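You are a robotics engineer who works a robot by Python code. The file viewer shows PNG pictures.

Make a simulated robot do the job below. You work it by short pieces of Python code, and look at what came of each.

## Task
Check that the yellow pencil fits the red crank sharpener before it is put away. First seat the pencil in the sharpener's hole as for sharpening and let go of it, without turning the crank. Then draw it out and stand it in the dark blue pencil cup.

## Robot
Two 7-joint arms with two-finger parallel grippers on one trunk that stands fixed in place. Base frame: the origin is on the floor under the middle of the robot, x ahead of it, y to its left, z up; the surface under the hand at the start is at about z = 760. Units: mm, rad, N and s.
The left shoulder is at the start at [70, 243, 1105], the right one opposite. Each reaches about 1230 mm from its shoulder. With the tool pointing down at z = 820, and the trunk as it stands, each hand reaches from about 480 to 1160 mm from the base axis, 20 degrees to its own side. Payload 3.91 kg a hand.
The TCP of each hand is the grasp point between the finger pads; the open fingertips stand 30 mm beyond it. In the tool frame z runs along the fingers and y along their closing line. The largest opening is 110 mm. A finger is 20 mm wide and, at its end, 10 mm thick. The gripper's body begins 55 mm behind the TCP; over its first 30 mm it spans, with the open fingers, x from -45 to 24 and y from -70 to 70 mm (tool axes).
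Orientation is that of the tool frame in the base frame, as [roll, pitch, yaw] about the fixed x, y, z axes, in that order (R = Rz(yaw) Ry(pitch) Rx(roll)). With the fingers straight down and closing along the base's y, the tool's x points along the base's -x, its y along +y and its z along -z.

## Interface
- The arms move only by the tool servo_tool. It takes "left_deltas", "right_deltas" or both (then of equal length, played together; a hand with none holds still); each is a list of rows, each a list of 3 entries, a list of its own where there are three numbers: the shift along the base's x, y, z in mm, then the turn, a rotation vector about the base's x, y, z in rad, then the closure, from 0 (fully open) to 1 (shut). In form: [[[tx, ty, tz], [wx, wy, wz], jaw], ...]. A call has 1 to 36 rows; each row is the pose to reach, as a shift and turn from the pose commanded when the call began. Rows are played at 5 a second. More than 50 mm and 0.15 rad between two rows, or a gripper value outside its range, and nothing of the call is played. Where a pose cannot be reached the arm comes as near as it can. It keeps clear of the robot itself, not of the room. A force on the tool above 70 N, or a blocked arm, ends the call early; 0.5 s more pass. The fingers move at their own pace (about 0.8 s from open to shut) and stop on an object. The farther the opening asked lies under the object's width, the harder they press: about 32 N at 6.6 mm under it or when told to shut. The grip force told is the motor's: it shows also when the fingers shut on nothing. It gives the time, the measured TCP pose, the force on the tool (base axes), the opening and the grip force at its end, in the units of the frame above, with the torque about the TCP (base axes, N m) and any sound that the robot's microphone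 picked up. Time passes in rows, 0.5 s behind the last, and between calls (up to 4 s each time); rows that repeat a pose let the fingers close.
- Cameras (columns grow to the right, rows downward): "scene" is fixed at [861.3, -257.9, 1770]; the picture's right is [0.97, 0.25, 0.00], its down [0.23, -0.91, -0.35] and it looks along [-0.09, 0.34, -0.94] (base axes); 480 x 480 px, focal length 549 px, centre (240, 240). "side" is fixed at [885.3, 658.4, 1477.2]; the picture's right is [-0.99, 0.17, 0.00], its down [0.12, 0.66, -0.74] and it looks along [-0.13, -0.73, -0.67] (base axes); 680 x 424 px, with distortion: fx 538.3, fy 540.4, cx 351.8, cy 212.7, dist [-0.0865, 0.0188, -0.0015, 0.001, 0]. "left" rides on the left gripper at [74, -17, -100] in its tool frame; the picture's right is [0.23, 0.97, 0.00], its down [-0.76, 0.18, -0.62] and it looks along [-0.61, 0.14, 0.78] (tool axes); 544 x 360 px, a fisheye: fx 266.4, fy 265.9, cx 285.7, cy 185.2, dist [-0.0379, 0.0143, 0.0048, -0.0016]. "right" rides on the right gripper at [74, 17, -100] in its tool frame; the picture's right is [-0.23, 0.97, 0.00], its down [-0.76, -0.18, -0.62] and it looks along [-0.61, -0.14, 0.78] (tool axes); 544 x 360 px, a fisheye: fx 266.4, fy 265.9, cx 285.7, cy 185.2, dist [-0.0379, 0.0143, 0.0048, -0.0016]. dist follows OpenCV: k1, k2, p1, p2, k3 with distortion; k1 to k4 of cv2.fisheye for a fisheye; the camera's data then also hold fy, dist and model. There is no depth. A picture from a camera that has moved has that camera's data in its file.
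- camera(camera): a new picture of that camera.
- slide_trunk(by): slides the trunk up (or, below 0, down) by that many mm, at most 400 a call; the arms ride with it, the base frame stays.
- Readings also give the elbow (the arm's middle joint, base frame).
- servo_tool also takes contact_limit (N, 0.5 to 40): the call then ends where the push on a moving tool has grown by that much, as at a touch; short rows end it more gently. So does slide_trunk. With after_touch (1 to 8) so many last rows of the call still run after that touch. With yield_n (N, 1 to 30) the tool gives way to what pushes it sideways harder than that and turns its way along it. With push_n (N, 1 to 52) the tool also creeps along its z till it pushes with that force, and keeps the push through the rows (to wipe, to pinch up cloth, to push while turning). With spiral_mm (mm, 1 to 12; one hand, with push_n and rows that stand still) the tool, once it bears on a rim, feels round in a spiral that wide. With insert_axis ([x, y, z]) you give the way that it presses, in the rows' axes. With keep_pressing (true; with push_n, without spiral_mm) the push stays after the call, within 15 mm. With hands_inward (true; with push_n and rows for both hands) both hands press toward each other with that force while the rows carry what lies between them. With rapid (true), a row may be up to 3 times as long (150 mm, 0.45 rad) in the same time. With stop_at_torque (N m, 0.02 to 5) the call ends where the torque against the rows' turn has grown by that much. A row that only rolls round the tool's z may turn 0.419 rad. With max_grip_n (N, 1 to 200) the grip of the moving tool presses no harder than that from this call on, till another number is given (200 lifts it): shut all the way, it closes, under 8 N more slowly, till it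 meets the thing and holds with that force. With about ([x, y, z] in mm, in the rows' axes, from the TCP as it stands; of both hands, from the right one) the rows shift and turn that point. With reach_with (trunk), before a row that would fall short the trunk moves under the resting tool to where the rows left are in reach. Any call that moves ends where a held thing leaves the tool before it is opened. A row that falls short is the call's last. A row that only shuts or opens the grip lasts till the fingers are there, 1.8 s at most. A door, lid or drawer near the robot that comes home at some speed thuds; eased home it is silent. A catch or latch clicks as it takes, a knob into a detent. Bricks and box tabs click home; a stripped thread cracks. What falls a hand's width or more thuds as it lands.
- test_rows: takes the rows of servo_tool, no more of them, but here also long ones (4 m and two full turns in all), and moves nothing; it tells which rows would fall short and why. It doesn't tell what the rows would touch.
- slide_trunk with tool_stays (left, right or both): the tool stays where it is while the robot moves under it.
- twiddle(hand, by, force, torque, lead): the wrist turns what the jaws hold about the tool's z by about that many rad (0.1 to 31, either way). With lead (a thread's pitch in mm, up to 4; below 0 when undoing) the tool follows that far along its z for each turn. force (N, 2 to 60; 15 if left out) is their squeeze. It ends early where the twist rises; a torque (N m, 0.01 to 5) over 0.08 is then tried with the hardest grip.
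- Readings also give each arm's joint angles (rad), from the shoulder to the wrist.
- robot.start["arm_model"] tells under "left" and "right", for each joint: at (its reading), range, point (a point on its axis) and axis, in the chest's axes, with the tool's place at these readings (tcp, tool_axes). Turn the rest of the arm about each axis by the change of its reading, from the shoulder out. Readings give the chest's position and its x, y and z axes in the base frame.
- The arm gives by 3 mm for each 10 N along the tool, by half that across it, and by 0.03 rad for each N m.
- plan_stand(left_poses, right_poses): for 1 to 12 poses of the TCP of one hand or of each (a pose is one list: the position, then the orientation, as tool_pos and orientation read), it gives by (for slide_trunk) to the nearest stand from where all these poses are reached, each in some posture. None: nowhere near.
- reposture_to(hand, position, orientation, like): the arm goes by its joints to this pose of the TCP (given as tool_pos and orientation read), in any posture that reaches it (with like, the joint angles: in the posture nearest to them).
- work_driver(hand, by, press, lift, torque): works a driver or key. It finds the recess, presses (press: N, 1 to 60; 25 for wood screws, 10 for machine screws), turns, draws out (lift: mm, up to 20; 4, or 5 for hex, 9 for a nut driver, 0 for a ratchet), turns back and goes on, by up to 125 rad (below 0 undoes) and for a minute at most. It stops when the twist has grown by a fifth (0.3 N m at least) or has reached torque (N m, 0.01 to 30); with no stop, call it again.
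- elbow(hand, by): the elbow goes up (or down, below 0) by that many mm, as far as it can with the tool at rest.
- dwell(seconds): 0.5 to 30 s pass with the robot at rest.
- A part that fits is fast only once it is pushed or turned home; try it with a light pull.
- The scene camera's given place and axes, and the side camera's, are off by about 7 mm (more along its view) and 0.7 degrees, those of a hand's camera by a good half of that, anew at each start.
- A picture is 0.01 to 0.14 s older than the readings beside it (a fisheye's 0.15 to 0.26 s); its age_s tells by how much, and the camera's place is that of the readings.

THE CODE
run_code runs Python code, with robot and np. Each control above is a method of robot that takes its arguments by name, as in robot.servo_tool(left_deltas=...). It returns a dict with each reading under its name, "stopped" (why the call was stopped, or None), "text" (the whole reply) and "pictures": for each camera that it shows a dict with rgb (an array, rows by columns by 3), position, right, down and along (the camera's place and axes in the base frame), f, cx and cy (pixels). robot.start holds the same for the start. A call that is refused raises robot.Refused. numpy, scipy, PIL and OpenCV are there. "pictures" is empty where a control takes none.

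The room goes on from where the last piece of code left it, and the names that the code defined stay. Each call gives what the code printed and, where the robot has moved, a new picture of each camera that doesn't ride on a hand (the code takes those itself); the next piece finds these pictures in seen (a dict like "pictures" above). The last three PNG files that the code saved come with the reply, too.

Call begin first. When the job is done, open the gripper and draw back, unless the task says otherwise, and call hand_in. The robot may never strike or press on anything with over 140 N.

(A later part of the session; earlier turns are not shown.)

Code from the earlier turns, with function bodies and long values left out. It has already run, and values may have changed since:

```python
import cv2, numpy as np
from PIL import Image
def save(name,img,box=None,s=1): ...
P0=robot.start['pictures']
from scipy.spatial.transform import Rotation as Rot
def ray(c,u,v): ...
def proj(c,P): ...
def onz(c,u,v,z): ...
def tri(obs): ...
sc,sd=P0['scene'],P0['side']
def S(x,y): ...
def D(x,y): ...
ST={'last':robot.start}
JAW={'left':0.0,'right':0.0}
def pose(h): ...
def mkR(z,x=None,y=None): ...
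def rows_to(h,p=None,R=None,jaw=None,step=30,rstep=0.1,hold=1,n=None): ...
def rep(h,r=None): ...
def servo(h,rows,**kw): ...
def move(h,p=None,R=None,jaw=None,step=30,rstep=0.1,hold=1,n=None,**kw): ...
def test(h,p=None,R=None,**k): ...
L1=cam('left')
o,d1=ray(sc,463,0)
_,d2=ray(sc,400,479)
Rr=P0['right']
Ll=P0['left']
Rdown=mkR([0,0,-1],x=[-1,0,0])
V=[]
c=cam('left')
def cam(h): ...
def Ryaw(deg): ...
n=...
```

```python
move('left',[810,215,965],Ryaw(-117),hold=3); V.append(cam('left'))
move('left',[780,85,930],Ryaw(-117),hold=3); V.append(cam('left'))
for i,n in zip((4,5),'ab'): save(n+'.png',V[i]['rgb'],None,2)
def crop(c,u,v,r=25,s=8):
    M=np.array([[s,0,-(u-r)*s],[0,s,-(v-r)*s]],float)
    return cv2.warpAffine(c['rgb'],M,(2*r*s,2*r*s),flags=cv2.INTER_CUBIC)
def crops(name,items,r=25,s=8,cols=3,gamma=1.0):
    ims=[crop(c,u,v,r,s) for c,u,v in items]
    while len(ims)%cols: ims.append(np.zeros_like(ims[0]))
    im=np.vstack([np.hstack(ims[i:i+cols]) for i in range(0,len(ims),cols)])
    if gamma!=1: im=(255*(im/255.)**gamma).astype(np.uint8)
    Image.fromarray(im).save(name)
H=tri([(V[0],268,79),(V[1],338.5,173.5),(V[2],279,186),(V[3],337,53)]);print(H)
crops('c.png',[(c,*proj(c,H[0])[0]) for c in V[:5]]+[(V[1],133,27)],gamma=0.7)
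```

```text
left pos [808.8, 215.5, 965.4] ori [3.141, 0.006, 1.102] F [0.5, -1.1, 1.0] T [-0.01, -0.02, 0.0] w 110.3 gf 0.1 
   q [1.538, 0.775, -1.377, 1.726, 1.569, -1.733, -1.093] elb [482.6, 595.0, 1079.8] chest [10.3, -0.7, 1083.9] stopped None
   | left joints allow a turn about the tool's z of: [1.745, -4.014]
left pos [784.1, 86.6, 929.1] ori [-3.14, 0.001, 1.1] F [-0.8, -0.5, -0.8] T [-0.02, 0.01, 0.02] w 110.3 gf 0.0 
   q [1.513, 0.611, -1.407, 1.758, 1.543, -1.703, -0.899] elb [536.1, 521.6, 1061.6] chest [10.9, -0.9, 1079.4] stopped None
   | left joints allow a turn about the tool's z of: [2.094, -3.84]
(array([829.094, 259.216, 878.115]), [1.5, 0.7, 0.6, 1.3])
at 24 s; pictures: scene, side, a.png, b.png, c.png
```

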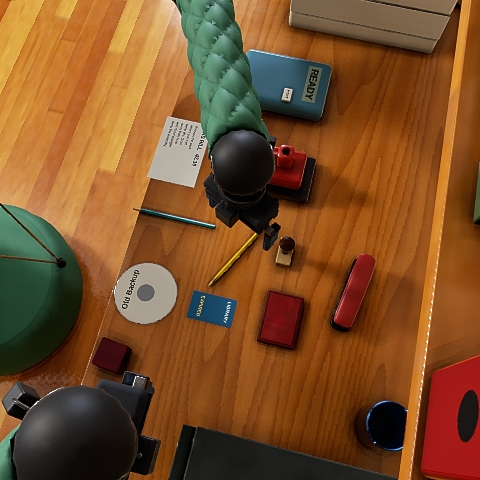

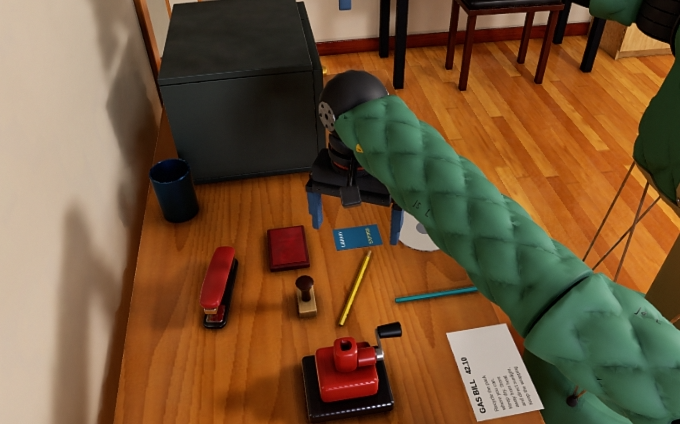

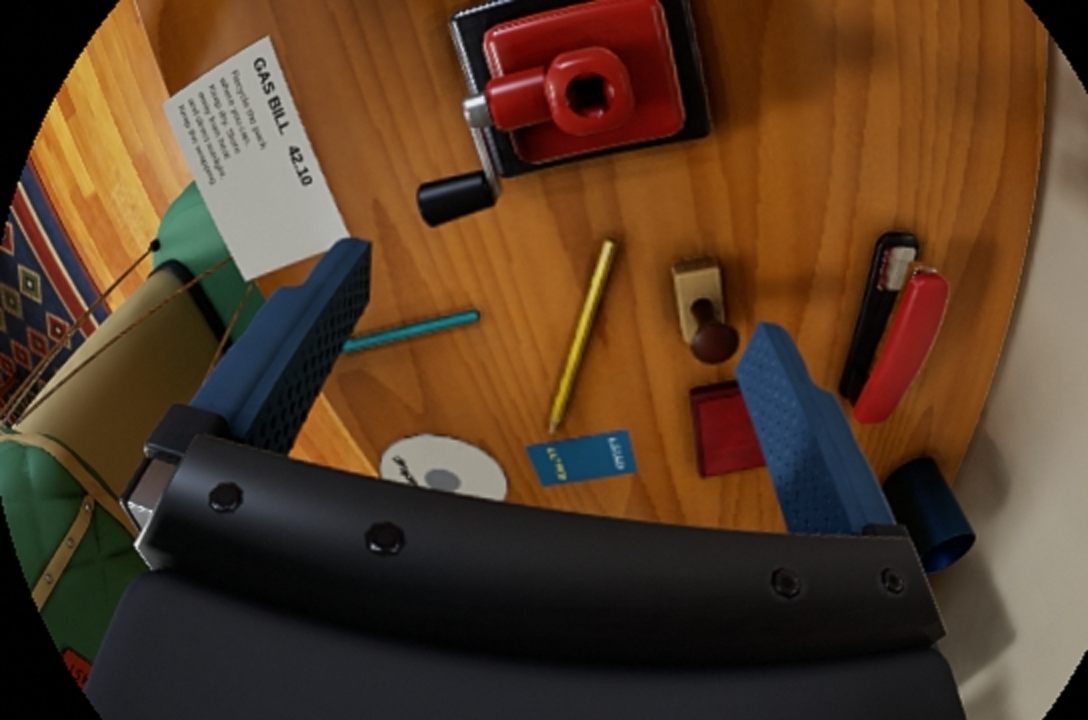

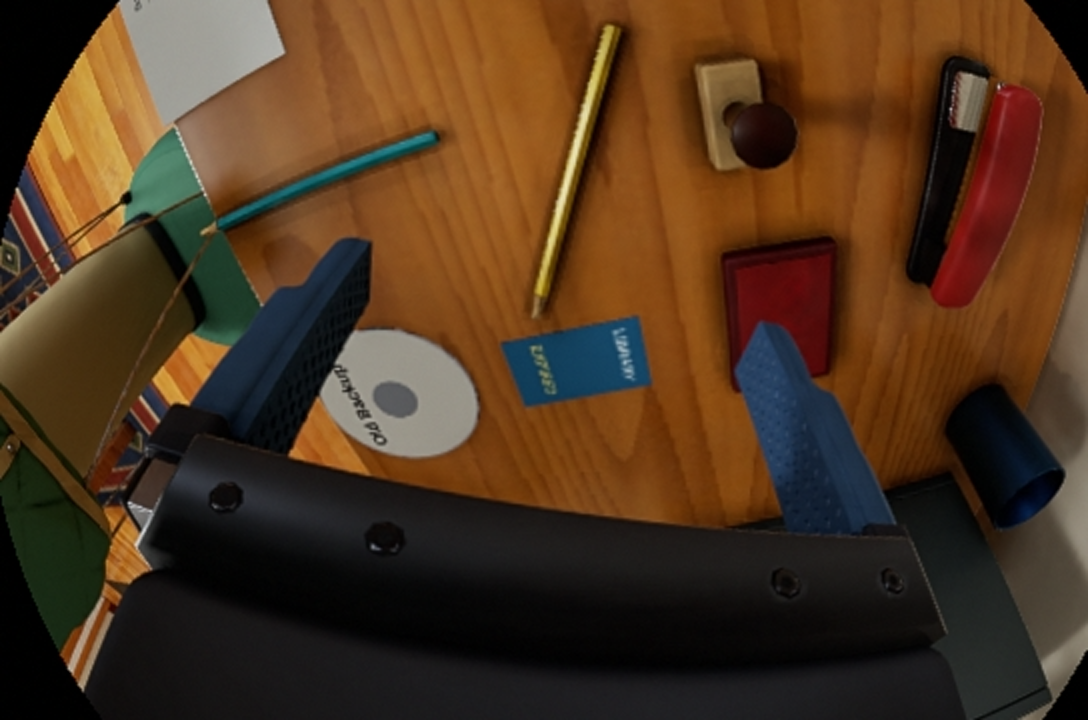

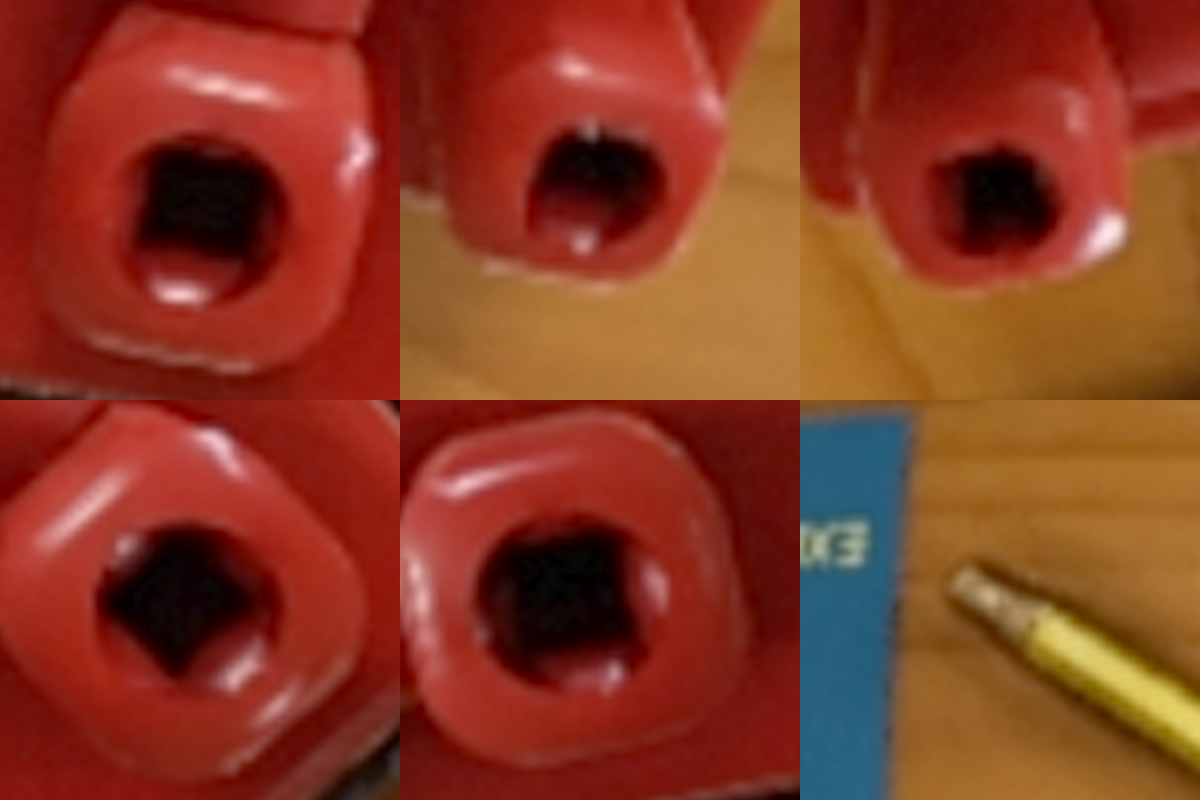

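```python
from scipy.optimize import least_squares
def h2(x,y): return (x/2-.25,y/2-.25)
obs={
 'cardA':{0:h2(103,52),1:h2(177,135),4:h2(637,472),5:h2(651,384)},
 'cardB':{0:h2(154,45),1:h2(238,138),4:h2(627,430),5:h2(638,316)},
 'cardC':{1:h2(245,8),4:h2(526,445),5:h2(502,342)},
 'cardD':{1:h2(178,11),4:h2(543,487),5:h2(526,406)},
 'papA':{1:h2(863,40),2:h2(823,314),4:h2(268,36)},
 'papB':{2:h2(807,111),5:h2(285,53)},
 'papC':{2:h2(938,97),4:h2(246,281)},
 'papD':{2:h2(937,290),4:h2(164,101)},
 'cd':{3:h2(160,246),5:h2(395,399)},
 'blunt':{0:h2(365,71),1:h2(476,196),2:h2(518,103),3:h2(497,202),4:h2(610,242),5:h2(612,27)},
 'tip':{1:h2(257,50),4:h2(552,432),5:h2(536,316)},
 'stamp':{0:h2(237,169),2:h2(373,60),3:h2(494,350),4:h2(714,343),5:h2(763,135)},
}
hc=[(207,220),(197,188),(193,202),(190,210),(173,203)]
obs['hole']={i:tuple(proj(V[i],H[0])[0]+(np.array(hc[i])-200)/8) for i in range(5)}
def corr(c,x):
    c=dict(c);R=c['tR'];dR=R@Rot.from_rotvec(x[3:6]).as_matrix()@R.T
    c['position']=c['position']+R@x[:3]
    for k in('right','down','along'): c[k]=dR@c[k]
    return c
names=list(obs)
X0=np.concatenate([np.zeros(6)]+[tri([(V[i],*uv) for i,uv in obs[n].items()])[0] for n in names])
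def res(X):
    cs=[corr(c,X[:6]) for c in V];r=[]
    for k,n in enumerate(names):
        for i,uv in obs[n].items(): r+=list((proj(cs[i],X[6+3*k:9+3*k])[0]-uv)/0.5)
    return np.concatenate([r,X[:3]/3,X[3:6]/0.006])
s=least_squares(res,X0,loss='soft_l1')
cov=np.linalg.inv(s.jac.T@s.jac);sg=np.sqrt(np.diag(cov))
XL=s.x[:6];print(XL,sg[:6],'rms',np.sqrt(np.mean(res(s.x)[:-6]**2))*0.5,np.sqrt(np.mean(res(X0)[:-6]**2))*0.5)
PT={n:s.x[6+3*k:9+3*k] for k,n in enumerate(names)}
for k,n in enumerate(names): print(n,PT[n],sg[6+3*k:9+3*k],X0[6+3*k:9+3*k])
dd=PT['tip']-PT['blunt'];print(np.linalg.norm(dd),np.degrees(np.arctan2(dd[1],dd[0])))
```

```text
[ 1.313  0.917 -0.211  0.002  0.004 -0.004] [0.8   0.534 3.002 0.002 0.003 0.003] rms 0.6194156364508143 1.0309433852780698
cardA [802.026 -64.454 766.395] [0.824 3.468 4.792] [801.082 -58.007 774.55 ]
cardB [802.117 -10.147 767.04 ] [0.719 2.388 4.4  ] [801.202  -5.811 774.374]
cardC [716.506 -14.058 760.544] [0.867 2.071 4.341] [717.626  -7.846 771.095]
cardD [715.411 -70.053 760.093] [0.998 2.848 4.574] [716.842 -59.847 773.264]
papA [658.652 344.271 767.314] [0.913 1.014 3.476] [663.129 340.857 775.096]
papB [657.161 196.953 760.468] [2.872 1.244 6.534] [668.299 192.813 783.552]
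papC [561.013 195.559 767.688] [1.737 0.835 3.645] [566.949 196.711 775.089]
papD [559.503 346.118 765.552] [4.362 2.052 3.978] [565.549 343.101 773.73 ]
cd [633.685 -34.081 770.843] [2.735 3.636 5.284] [635.719 -30.766 776.818]
blunt [820.6   153.096 770.591] [0.37  0.384 3.512] [820.073 153.219 777.04 ]
tip [743.37    1.742 766.365] [0.744 1.944 4.301] [743.663   7.596 776.692]
stamp [868.783 101.388 822.861] [0.649 0.841 3.38 ] [866.872 102.797 828.457]
hole [828.844 260.639 874.37 ] [0.391 0.366 3.146] [828.892 259.037 878.247]
169.97146876335145 -117.03347546895027
at 24 s; pictures: none, as the robot has not moved
```

```python
d=dd.copy();d[2]=0;d/=np.linalg.norm(d)
G=PT['tip']-d*100;print(G)
Rp=mkR([0,0,-1],x=-d)
def eul(R): return Rot.from_matrix(R).as_euler('xyz').tolist()
def Rins(yaw,pitch=0):
    a,b=np.radians([yaw,pitch]);return mkR([np.cos(a)*np.cos(b),np.sin(a)*np.cos(b),-np.sin(b)],x=[0,0,1])
for yaw in (20,0,-25): test('left',[829,260,990],Rins(yaw))
move('left',[G[0],G[1],860],Rp,jaw=0.72,hold=3)
move('left',[G[0],G[1],820],Rp,jaw=0.72,hold=3,step=15)
c=cam('left');V.append(c);save('a.png',c['rgb'],None,2)
cc=corr(c,XL);print(proj(cc,PT['tip'])*2,proj(cc,PT['blunt'])*2)
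```

```text
[788.821  90.816 766.365]
every row is in reach
every row is in reach
every row is in reach
left pos [787.4, 90.1, 858.4] ori [-3.139, -0.004, 1.098] F [-0.2, -0.3, -0.2] T [0.02, 0.01, -0.02] w 30.1 gf 0.0 
   q [1.44, 0.614, -1.438, 1.752, 1.464, -1.644, -0.915] elb [532.2, 524.2, 1026.0] chest [10.9, -0.9, 1079.4] stopped None
   | left joints allow a turn about the tool's z of: [1.92, -4.014]
left pos [789.0, 88.4, 822.4] ori [3.136, 0.002, 1.099] F [1.0, -0.1, 0.2] T [0.0, -0.01, 0.0] w 30.1 gf 0.1 
   q [1.4, 0.616, -1.461, 1.745, 1.426, -1.595, -0.923] elb [529.0, 522.5, 1010.6] chest [9.9, -1.3, 1082.5] stopped None
   | left joints allow a turn about the tool's z of: [1.92, -4.014]
[[515.196 459.4  ]] [[625.072  46.734]]
at 26 s; pictures: scene, side, a.png
```

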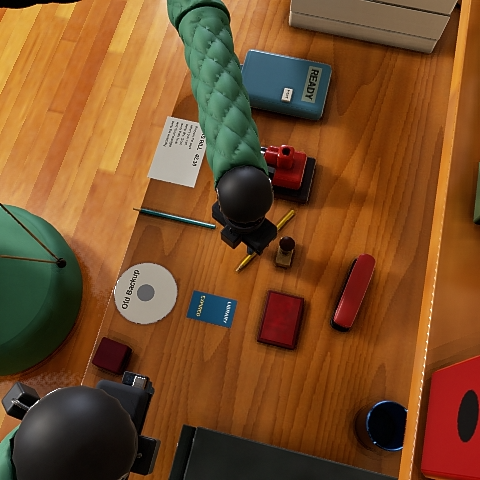

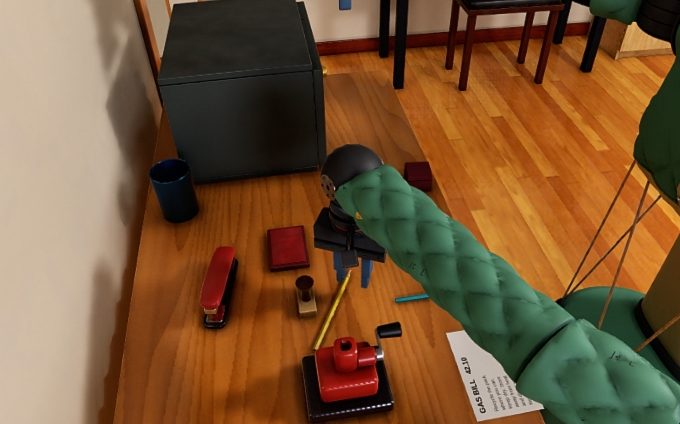

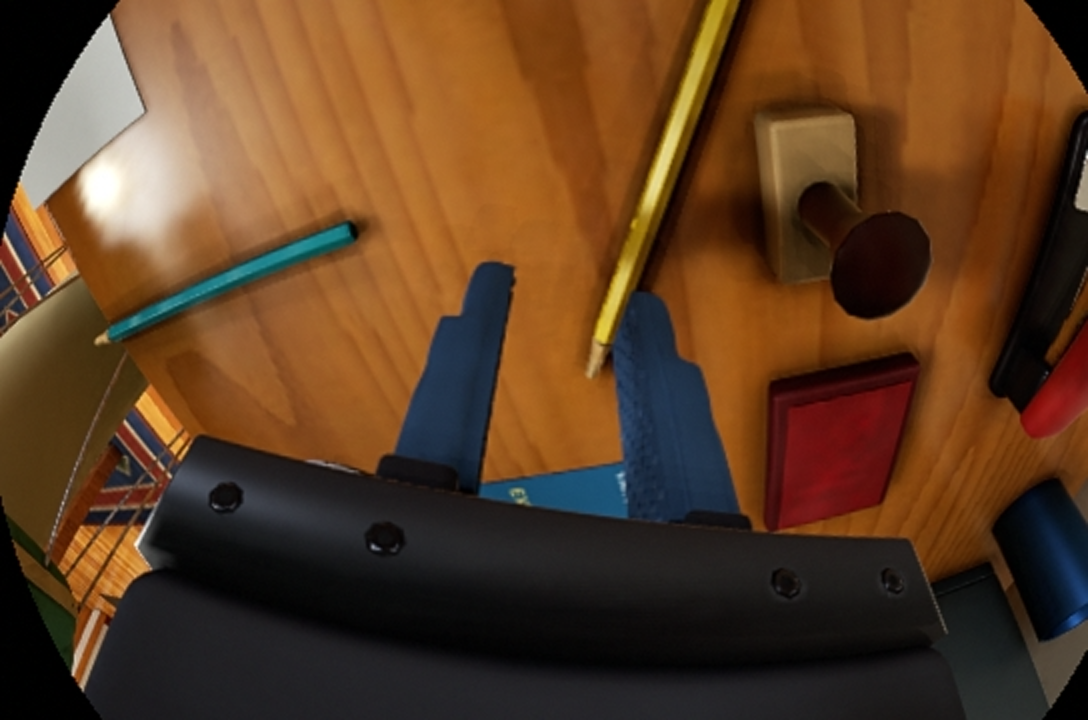

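```python
s1=seen['scene']
move('left',[808,150,935],Rp,hold=3)
c1=cam('left');save('a.png',c1['rgb'],None,2)
r=robot.dwell(seconds=2)
c2=cam('left');print('diff',np.abs(cv2.GaussianBlur(c1['rgb'],(5,5),0).astype(int)-cv2.GaussianBlur(c2['rgb'],(5,5),0)).max())
save('b.png',c2['rgb'],None,2)
```

```text
left pos [805.6, 151.8, 934.9] ori [3.14, -0.001, 1.096] F [-0.6, 0.0, 0.4] T [0.04, 0.0, 0.01] w 30.1 gf 0.1 
   q [1.52, 0.691, -1.401, 1.73, 1.545, -1.703, -1.011] elb [510.9, 560.0, 1066.5] chest [11.6, -1.7, 1079.4] stopped None
   | left joints allow a turn about the tool's z of: [1.92, -4.014]
diff 69
at 31 s; pictures: scene, side, a.png, b.png
```

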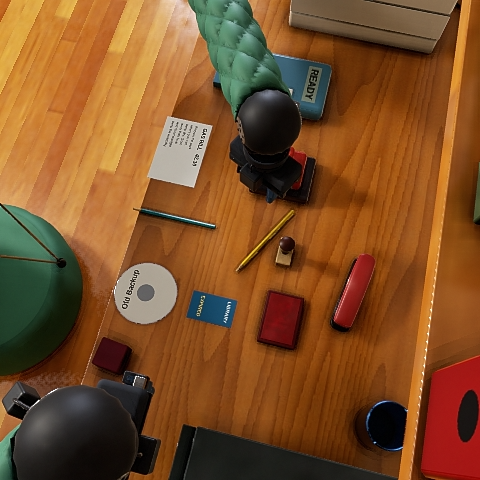

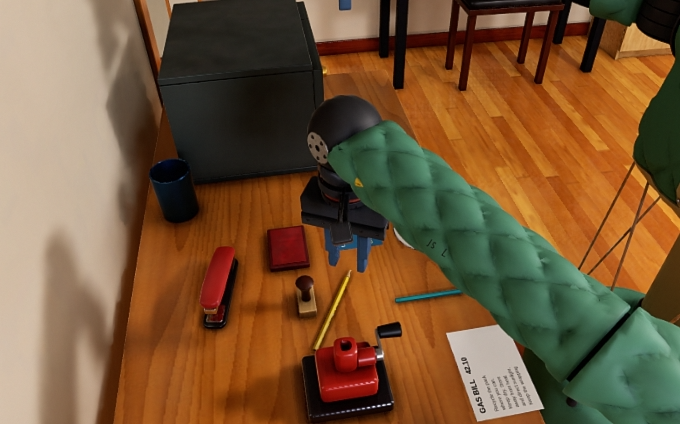

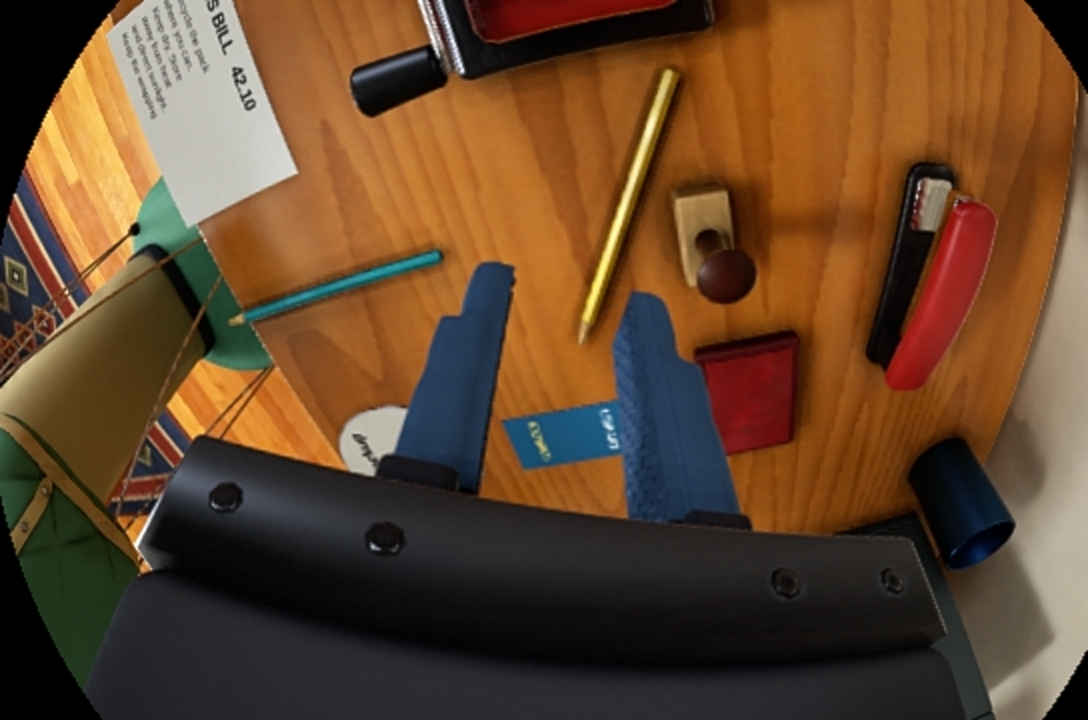

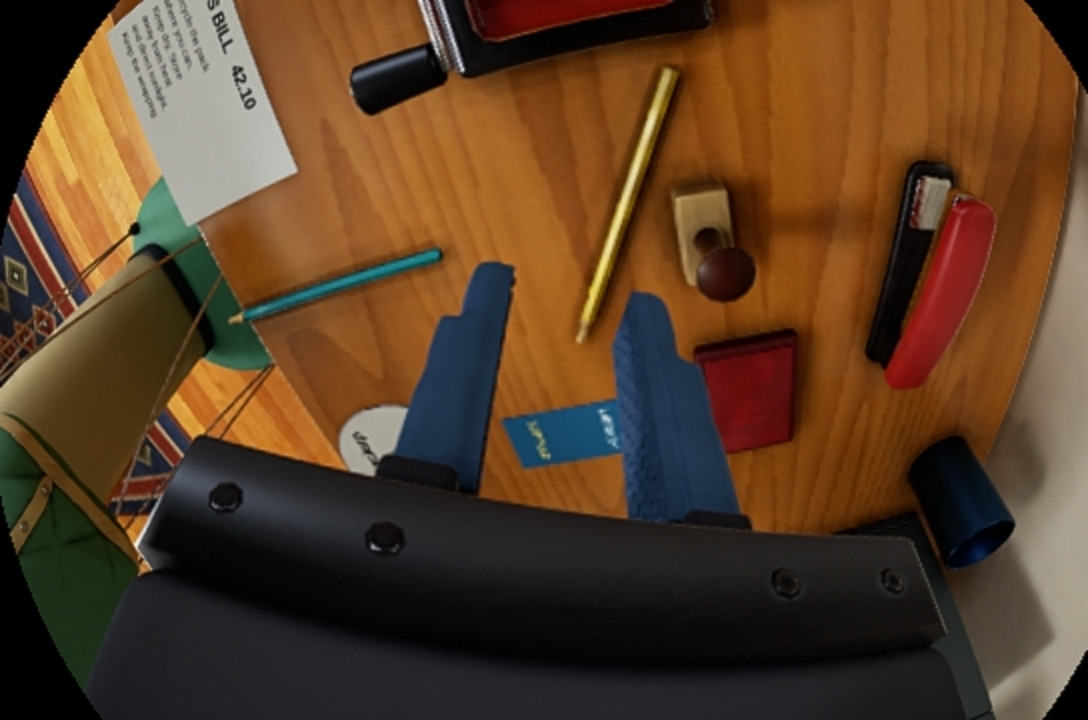

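```python
V.append(c2)
cc=corr(c2,XL);c6=corr(V[6],XL)
tip=onz(cc,*h2(581,342),766);bl=onz(cc,*h2(670,68),766)
print(tip,bl,np.linalg.norm(tip-bl),onz(c6,*h2(592,377),766),tri([(cc,*h2(581,342)),(c6,*h2(592,377))]))
print(onz(c6,*h2(722,2),766),onz(c6,*h2(657,190),766))
print('card',tri([(cc,*h2(502,419)),(corr(V[5],XL),*h2(502,342))]))
d=tip-bl;d/=np.linalg.norm(d);print(np.degrees(np.arctan2(d[1],d[0])))
nn=np.array([-d[1],d[0],0])
for nme,p in [('stamp knob',PT['stamp']),('stamp c1',onz(cc,*h2(671,189),778)),('stamp c2',onz(cc,*h2(686,282),778)),('hole',PT['hole']),('crank',onz(cc,*h2(355,90),840)),('shbase',onz(cc,*h2(712,22),775))]:
    print(nme,p,'along',(p-tip)@-d,'lat',(p-tip)@nn)
save('a.png',seen['side']['rgb'],(280,130,420,380),4)
```

```text
[785.885  41.385 766.   ] [866.63  192.774 766.   ] 171.57594478769335 [785.639  39.271 766.   ] (array([788.455,  54.083, 784.446]), [0.2, 0.2])
[851.134 162.276 766.   ] [821.244 106.796 766.   ]
card (array([718.257,  -9.442, 766.249]), [0.9, 0.9])
-118.07377233371975
stamp knob [868.783 101.388 822.861] along 91.95516979378374 lat 44.907160283031246
stamp c1 [853.947 131.969 778.   ] along 111.95606469765545 lat 17.425091089673728
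stamp c2 [853.871  75.995 778.   ] along 62.53239125570085 lat 43.69894459248479
hole [828.844 260.639 874.37 ] along 213.67337627319765 lat -65.2782542717903
crank [742.341 226.523 840.   ] along 142.86244911075468 lat -125.54818565460769
shbase [889.958 214.184 775.   ] along 201.44511455714692 lat 10.508162579198183
at 31 s; pictures: a.png
```

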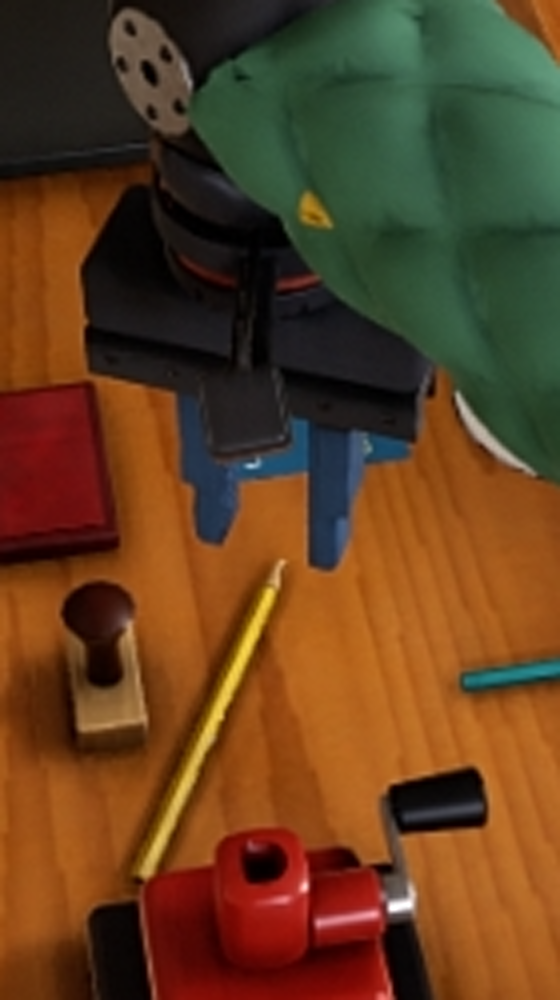

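```python
tip=np.array([785.7,40.5,766]);d=tip-bl;d/=np.linalg.norm(d)
G=tip-d*130;Rp=mkR([0,0,-1],x=-d);print(G)
move('left',[G[0],G[1],870],Rp,jaw=0.79,hold=2)
move('left',[G[0],G[1],830],Rp,hold=3,step=10,contact_limit=5)
c=cam('left');save('a.png',c['rgb'],None,2)
def draw(c,pts,name,s=2,col=(0,255,0),box=None):
    im=cv2.resize(c['rgb'],None,fx=s,fy=s,interpolation=cv2.INTER_CUBIC)
    for uv in proj(c,np.array(pts)):
        cv2.circle(im,tuple(int(round((x+.5)*s-.5)) for x in uv),2,col,-1)
    if box: im=im[box[1]*s:box[3]*s,box[0]*s:box[2]*s]
    Image.fromarray(im).save(name)
draw(corr(c,XL),[tip-d*t for t in range(0,171,10)],'a.png')
```

```text
[846.71  155.294 766.   ]
left pos [848.7, 154.3, 871.1] ori [-3.139, 0.001, 1.083] F [1.7, 0.1, 0.1] T [-0.02, 0.04, -0.02] w 23.6 gf 0.0 
   q [1.457, 0.651, -1.426, 1.616, 1.478, -1.646, -1.105] elb [519.1, 540.4, 1032.5] chest [11.7, -1.8, 1079.4] stopped None
   | left joints allow a turn about the tool's z of: [1.745, -4.189]
left pos [846.0, 154.0, 828.7] ori [-3.139, 0.001, 1.083] F [-0.4, 0.7, -0.8] T [0.01, 0.0, 0.04] w 23.6 gf 0.1 
   q [1.407, 0.653, -1.445, 1.616, 1.436, -1.597, -1.107] elb [518.5, 543.4, 1017.9] chest [10.9, -1.5, 1085.7] stopped None
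   | left joints allow a turn about the tool's z of: [1.745, -4.189]
at 35 s; pictures: scene, side, a.png
```

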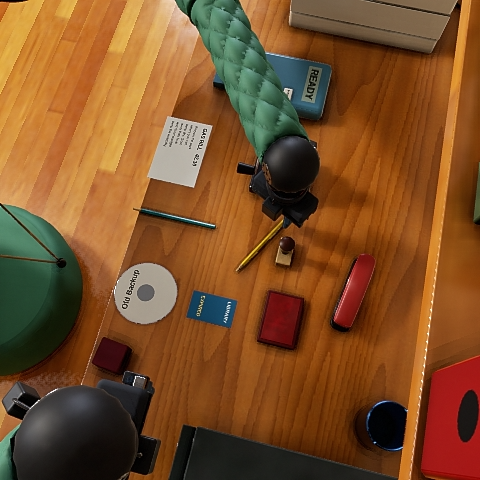

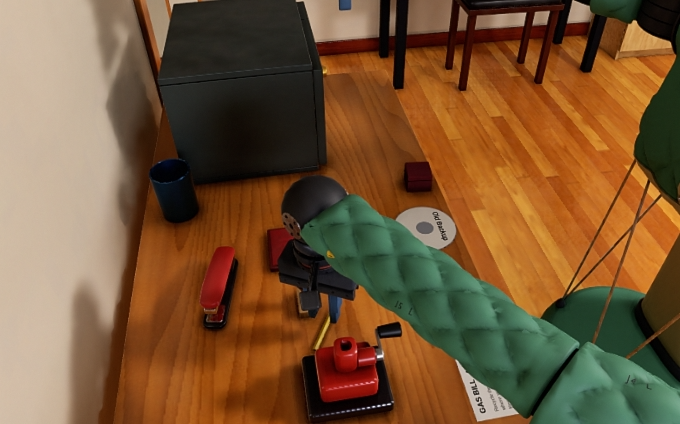

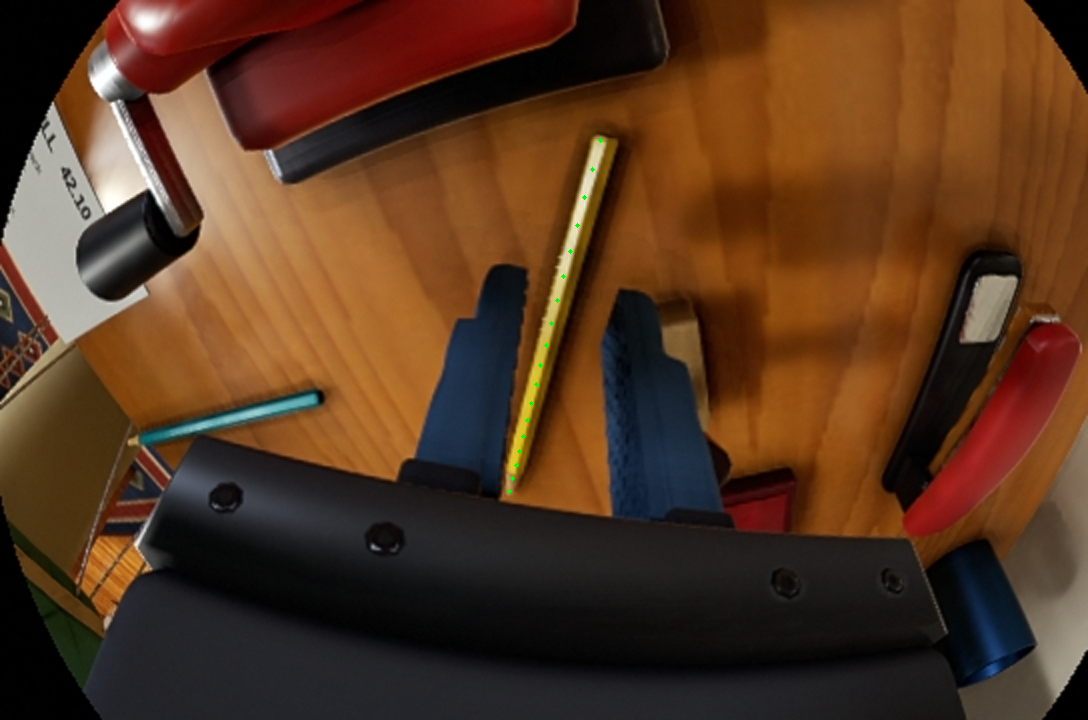

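```python
move('left',[G[0],G[1],806],Rp,hold=2,step=5,contact_limit=3)
c=cam('left');draw(corr(c,XL),[tip-d*t for t in range(0,171,10)],'a.png')
p,_=pose('left')
move('left',[G[0],G[1],786],None,hold=1,step=1.5,contact_limit=3)
c=cam('left');draw(corr(c,XL),[tip-d*t for t in range(0,171,10)],'b.png')
```

```text
left pos [845.2, 156.6, 804.4] ori [3.14, -0.005, 1.082] F [-0.3, 0.3, -0.9] T [-0.01, 0.0, -0.01] w 23.6 gf 0.2 
   q [1.384, 0.654, -1.454, 1.618, 1.408, -1.573, -1.107] elb [515.2, 546.1, 1004.5] chest [10.9, -1.4, 1085.7] stopped None
   | left joints allow a turn about the tool's z of: [1.745, -4.189]
left pos [848.0, 155.1, 790.9] ori [3.14, -0.005, 1.08] F [0.8, 0.8, 0.7] T [0.02, 0.02, -0.01] w 23.4 gf 0.1 
   q [1.367, 0.648, -1.457, 1.602, 1.395, -1.559, -1.114] elb [513.5, 538.2, 996.3] chest [10.9, -1.5, 1085.7] stopped stopped in row 14 (left hand): the force on the tool changed by as much as was asked; the commanded pose now lies on the row's line, as far along as the tool got
   | left joints allow a turn about the tool's z of: [1.745, -4.189]
   | stopped in row 14 (left hand): the force on the tool changed by as much as was asked; the commanded pose now lies on the row's line, as far along as the tool got
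at 39 s; pictures: scene, side, a.png, b.png
```

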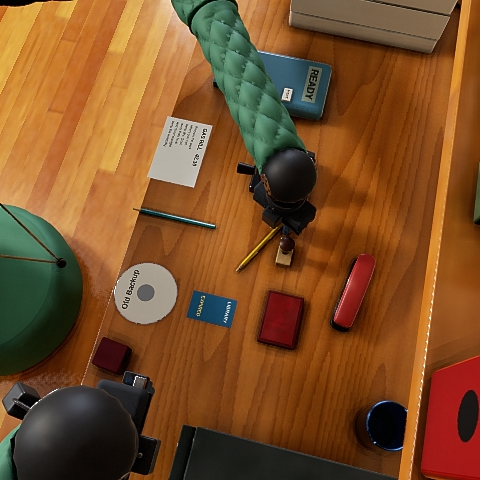

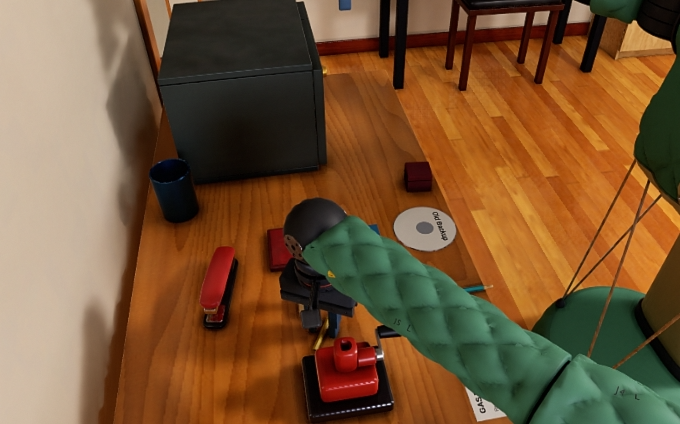

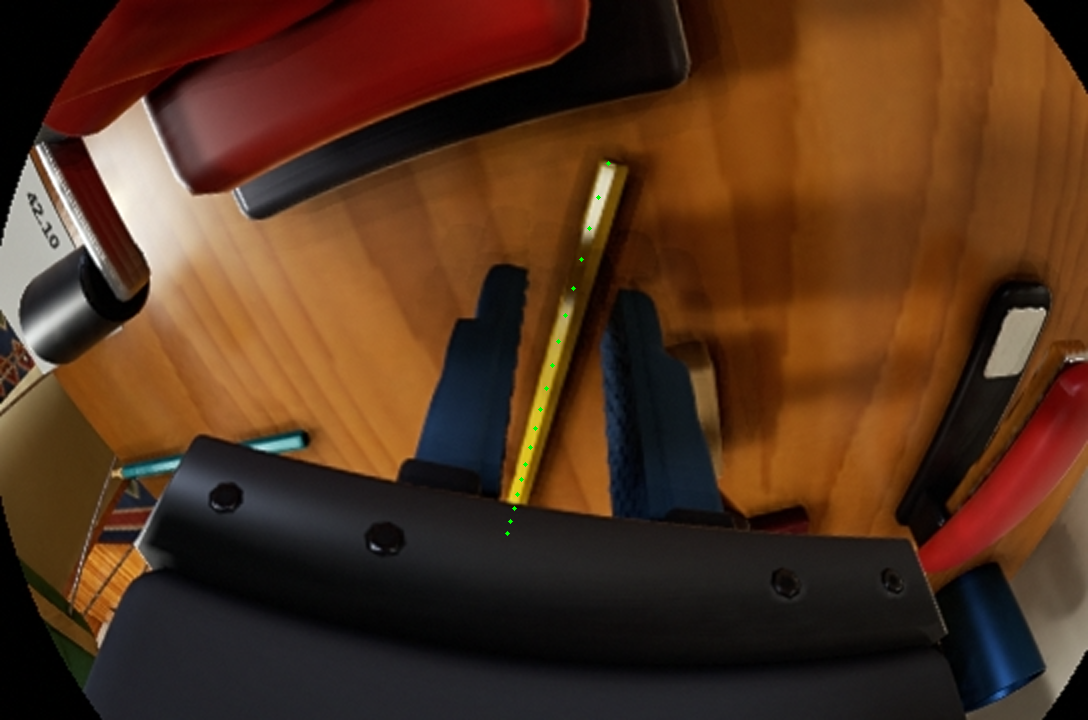

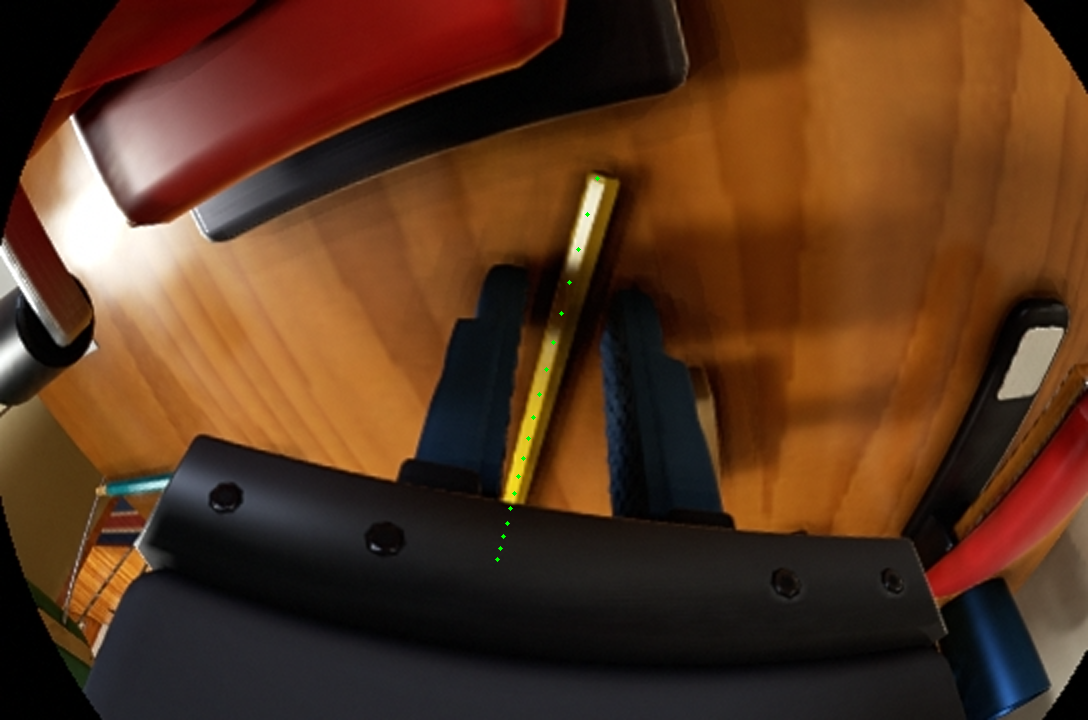

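```python
def rel(h,dp,jaw=None,n=1,hold=1,w=(0,0,0),**kw):
    j=JAW[h] if jaw is None else jaw
    rows=[[(np.array(dp,float)*(i+1)/n).tolist(),(np.array(w,float)*(i+1)/n).tolist(),float(j)] for i in range(n)]
    return servo(h,rows+[rows[-1]]*hold,**kw)
rel('left',[0,0,0],jaw=1.0,hold=4,max_grip_n=28)
c=cam('left');save('a.png',c['rgb'],None,2)
rel('left',[0,0,25],n=5,hold=2)
c=cam('left');save('b.png',c['rgb'],None,2)
```

```text
left pos [848.2, 155.2, 790.9] ori [-3.14, -0.004, 1.08] F [-0.5, -1.9, 1.7] T [-0.01, -0.01, -0.02] w 6.4 gf 26.0 
   q [1.368, 0.646, -1.457, 1.599, 1.398, -1.564, -1.117] elb [517.0, 537.0, 995.9] chest [10.7, -1.6, 1085.7] stopped None
   | left joints allow a turn about the tool's z of: [1.745, -4.189]
left pos [847.9, 157.1, 814.3] ori [-3.139, -0.006, 1.08] F [0.2, 0.0, -0.6] T [0.0, -0.01, 0.01] w 6.4 gf 26.2 
   q [1.388, 0.648, -1.442, 1.606, 1.414, -1.593, -1.114] elb [515.0, 539.6, 1009.1] chest [10.9, -1.5, 1085.7] stopped None
   | left joints allow a turn about the tool's z of: [1.745, -4.189]
at 43 s; pictures: scene, side, a.png, b.png
```

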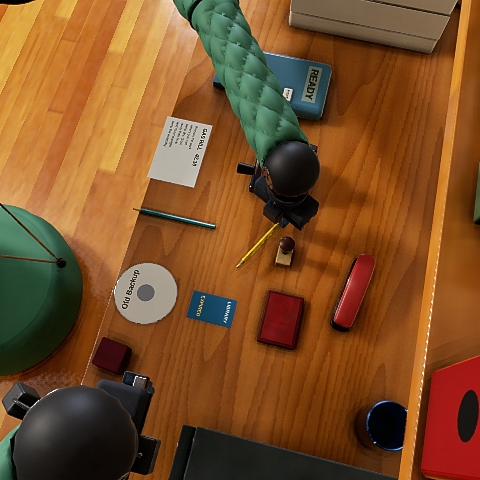

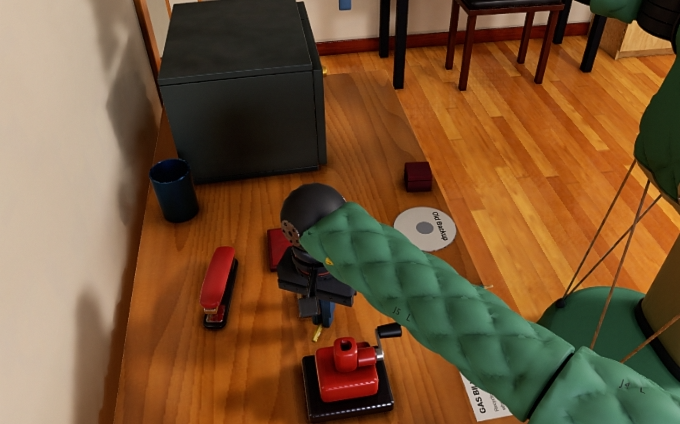

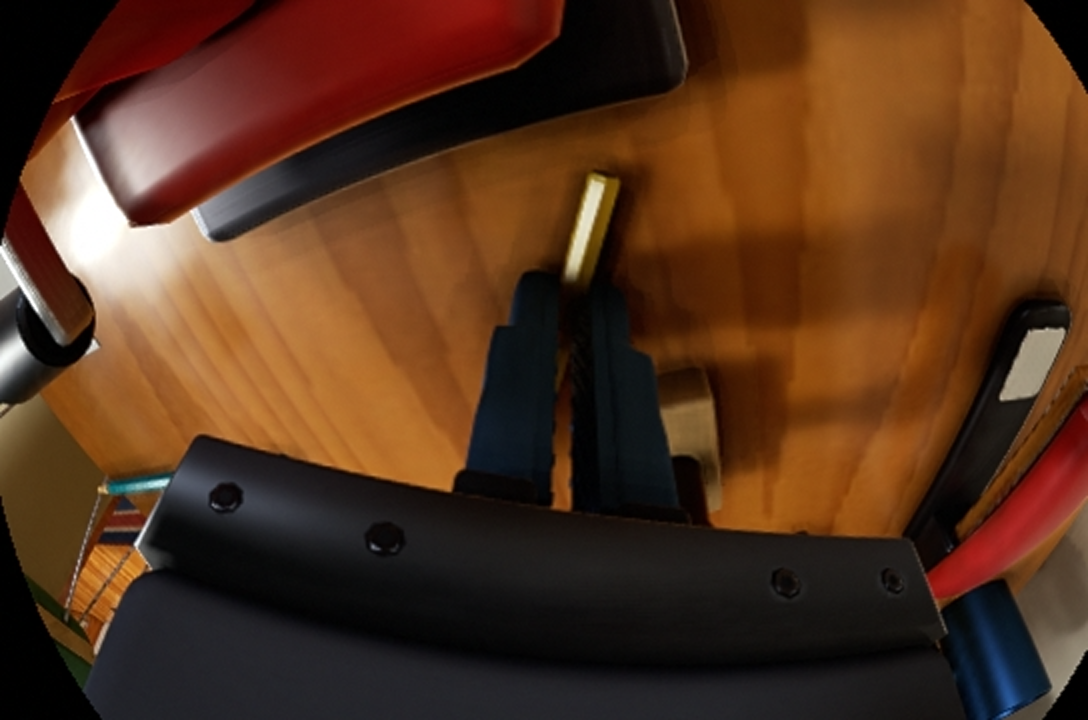

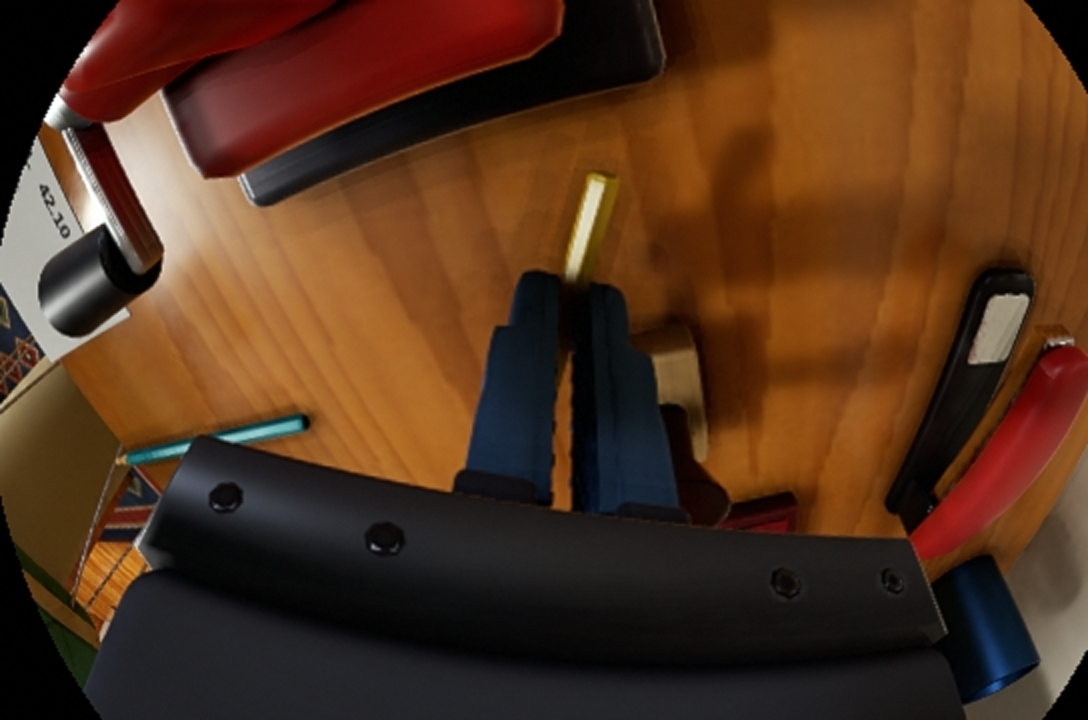

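```python
move('left',[848,157,1060],None,step=25)
Ri=Rins(0)
test('left',[803,260,1060],Ri)
move('left',[803,260,1060],Ri,step=20,rstep=0.07,hold=3)
c=cam('left');save('a.png',c['rgb'],None,2)
```

```text
left pos [846.6, 154.7, 1058.1] ori [-3.139, -0.006, 1.08] F [-0.5, -0.4, -0.4] T [0.0, 0.0, 0.0] w 6.4 gf 25.7 
   q [1.663, 0.63, -1.386, 1.574, 1.635, -1.808, -1.103] elb [528.6, 531.8, 1137.6] chest [11.1, 0.2, 1088.1] stopped None
   | left joints allow a turn about the tool's z of: [1.745, -4.014]
every row is in reach
left pos [804.9, 259.7, 1062.1] ori [-2.606, -1.569, -0.544] F [0.4, 0.5, -0.5] T [-0.05, -0.04, 0.0] w 6.4 gf 26.4 
   q [1.665, 1.065, -1.726, 2.208, -0.056, -1.136, -1.473] elb [362.6, 696.2, 1113.3] chest [10.4, 0.1, 1088.7] stopped None
   | left joints allow a turn about the tool's z of: [2.094, -6.283]
at 53 s; pictures: scene, side, a.png
```

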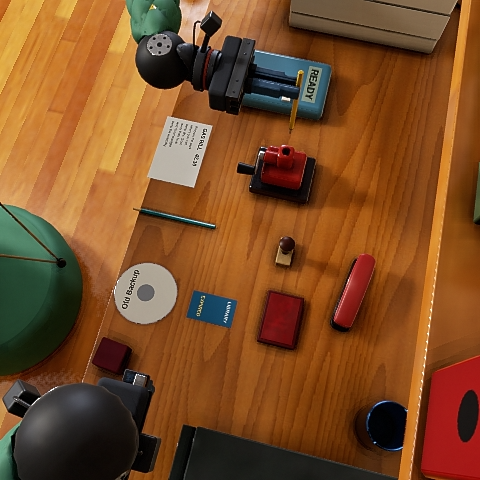

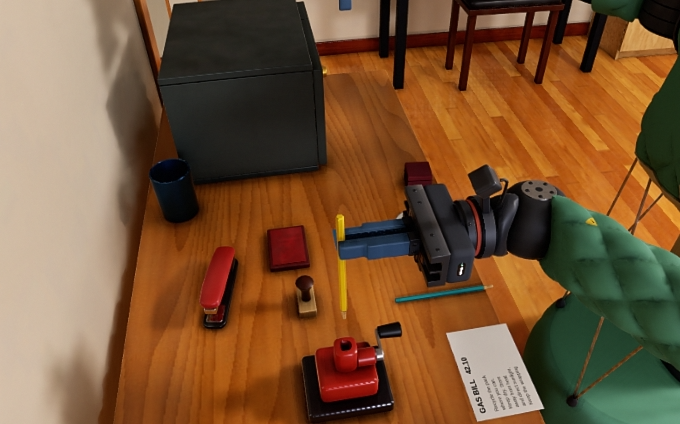

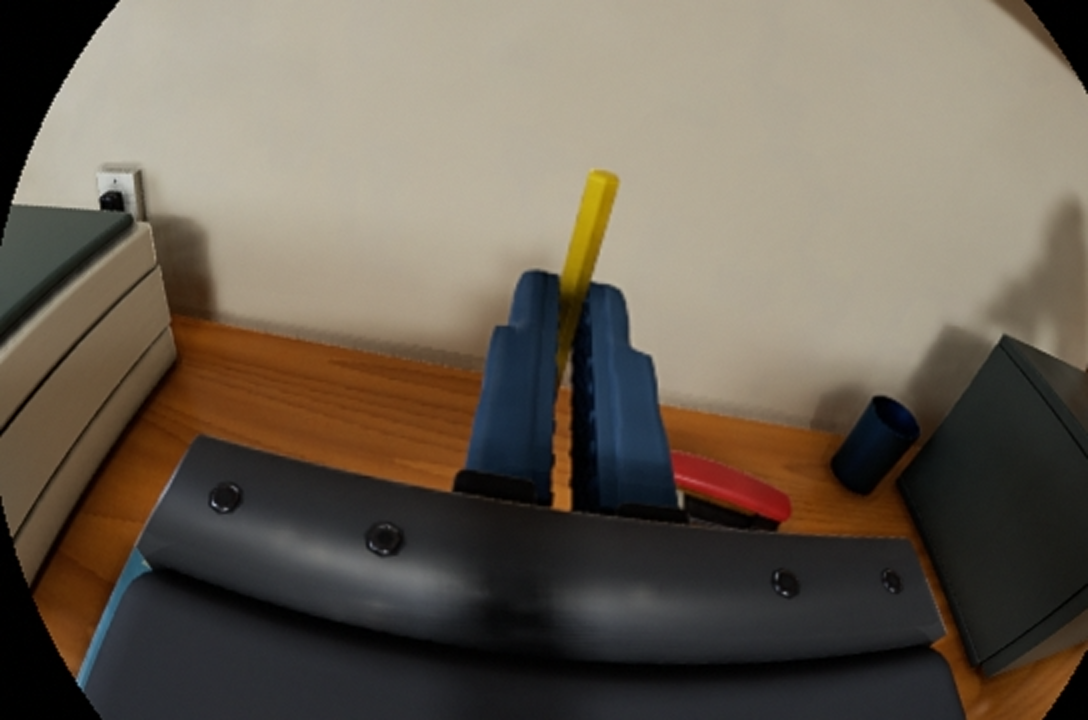

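```python
def Robs(yaw,pitch):
    a,b=np.radians([yaw,pitch]);return mkR([np.cos(a)*np.cos(b),np.sin(a)*np.cos(b),-np.sin(b)],x=[0,0,-1])
Ro=Robs(55,50)
test('right',[700,20,1100],Ro)
move('right',[700,20,1100],Ro,step=25,rstep=0.08)
test('right',[745,130,925],Ro)
```

```text
every row is in reach
right pos [699.1, 18.6, 1102.4] ori [3.14, 0.697, -2.183] F [0.1, -0.2, -0.3] T [0.02, 0.03, 0.0] w 110.2 gf 0.1 
   q [1.532, 0.651, -1.169, 2.072, 1.408, -1.288, 0.469] elb [520.3, -541.7, 1078.8] chest [10.7, 0.7, 1082.8] stopped None
   | right joints allow a turn about the tool's z of: [2.618, -3.491]
every row is in reach
at 57 s; pictures: scene, side
```

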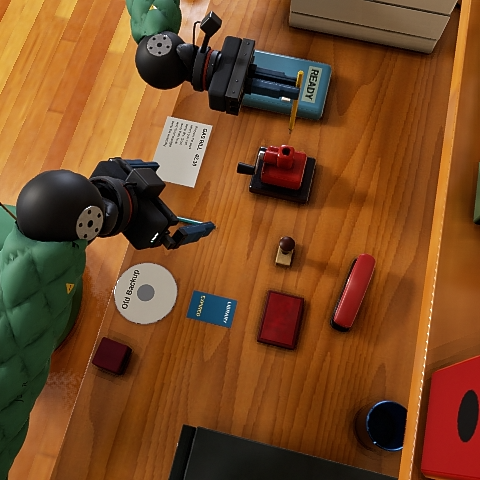

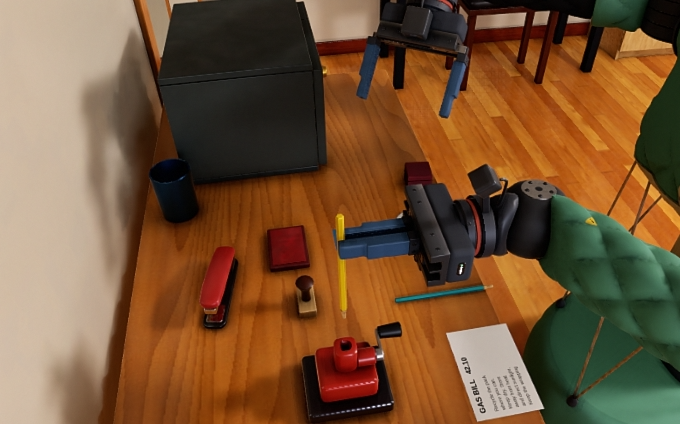

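```python
move('right',[755,140,925],Ro,step=20,hold=3)
cr=cam('right');save('a.png',cr['rgb'],None,2)
pl,Rl=pose('left')
draw(cr,[pl+Rl@np.array([-t,0,26]) for t in range(-40,131,10)]+[PT['hole']],'b.png',s=3,box=(120,100,420,360))
```

```text
right pos [754.9, 139.6, 923.6] ori [-3.137, 0.701, -2.178] F [-0.2, -0.3, 0.2] T [0.02, -0.03, 0.01] w 110.2 gf 0.1 
   q [1.349, 0.445, -1.337, 1.902, 1.094, -1.133, 0.497] elb [565.2, -443.0, 985.6] chest [10.2, 2.1, 1087.9] stopped None
   | right joints allow a turn about the tool's z of: [3.142, -5.411]
at 60 s; pictures: scene, side, a.png, b.png
```

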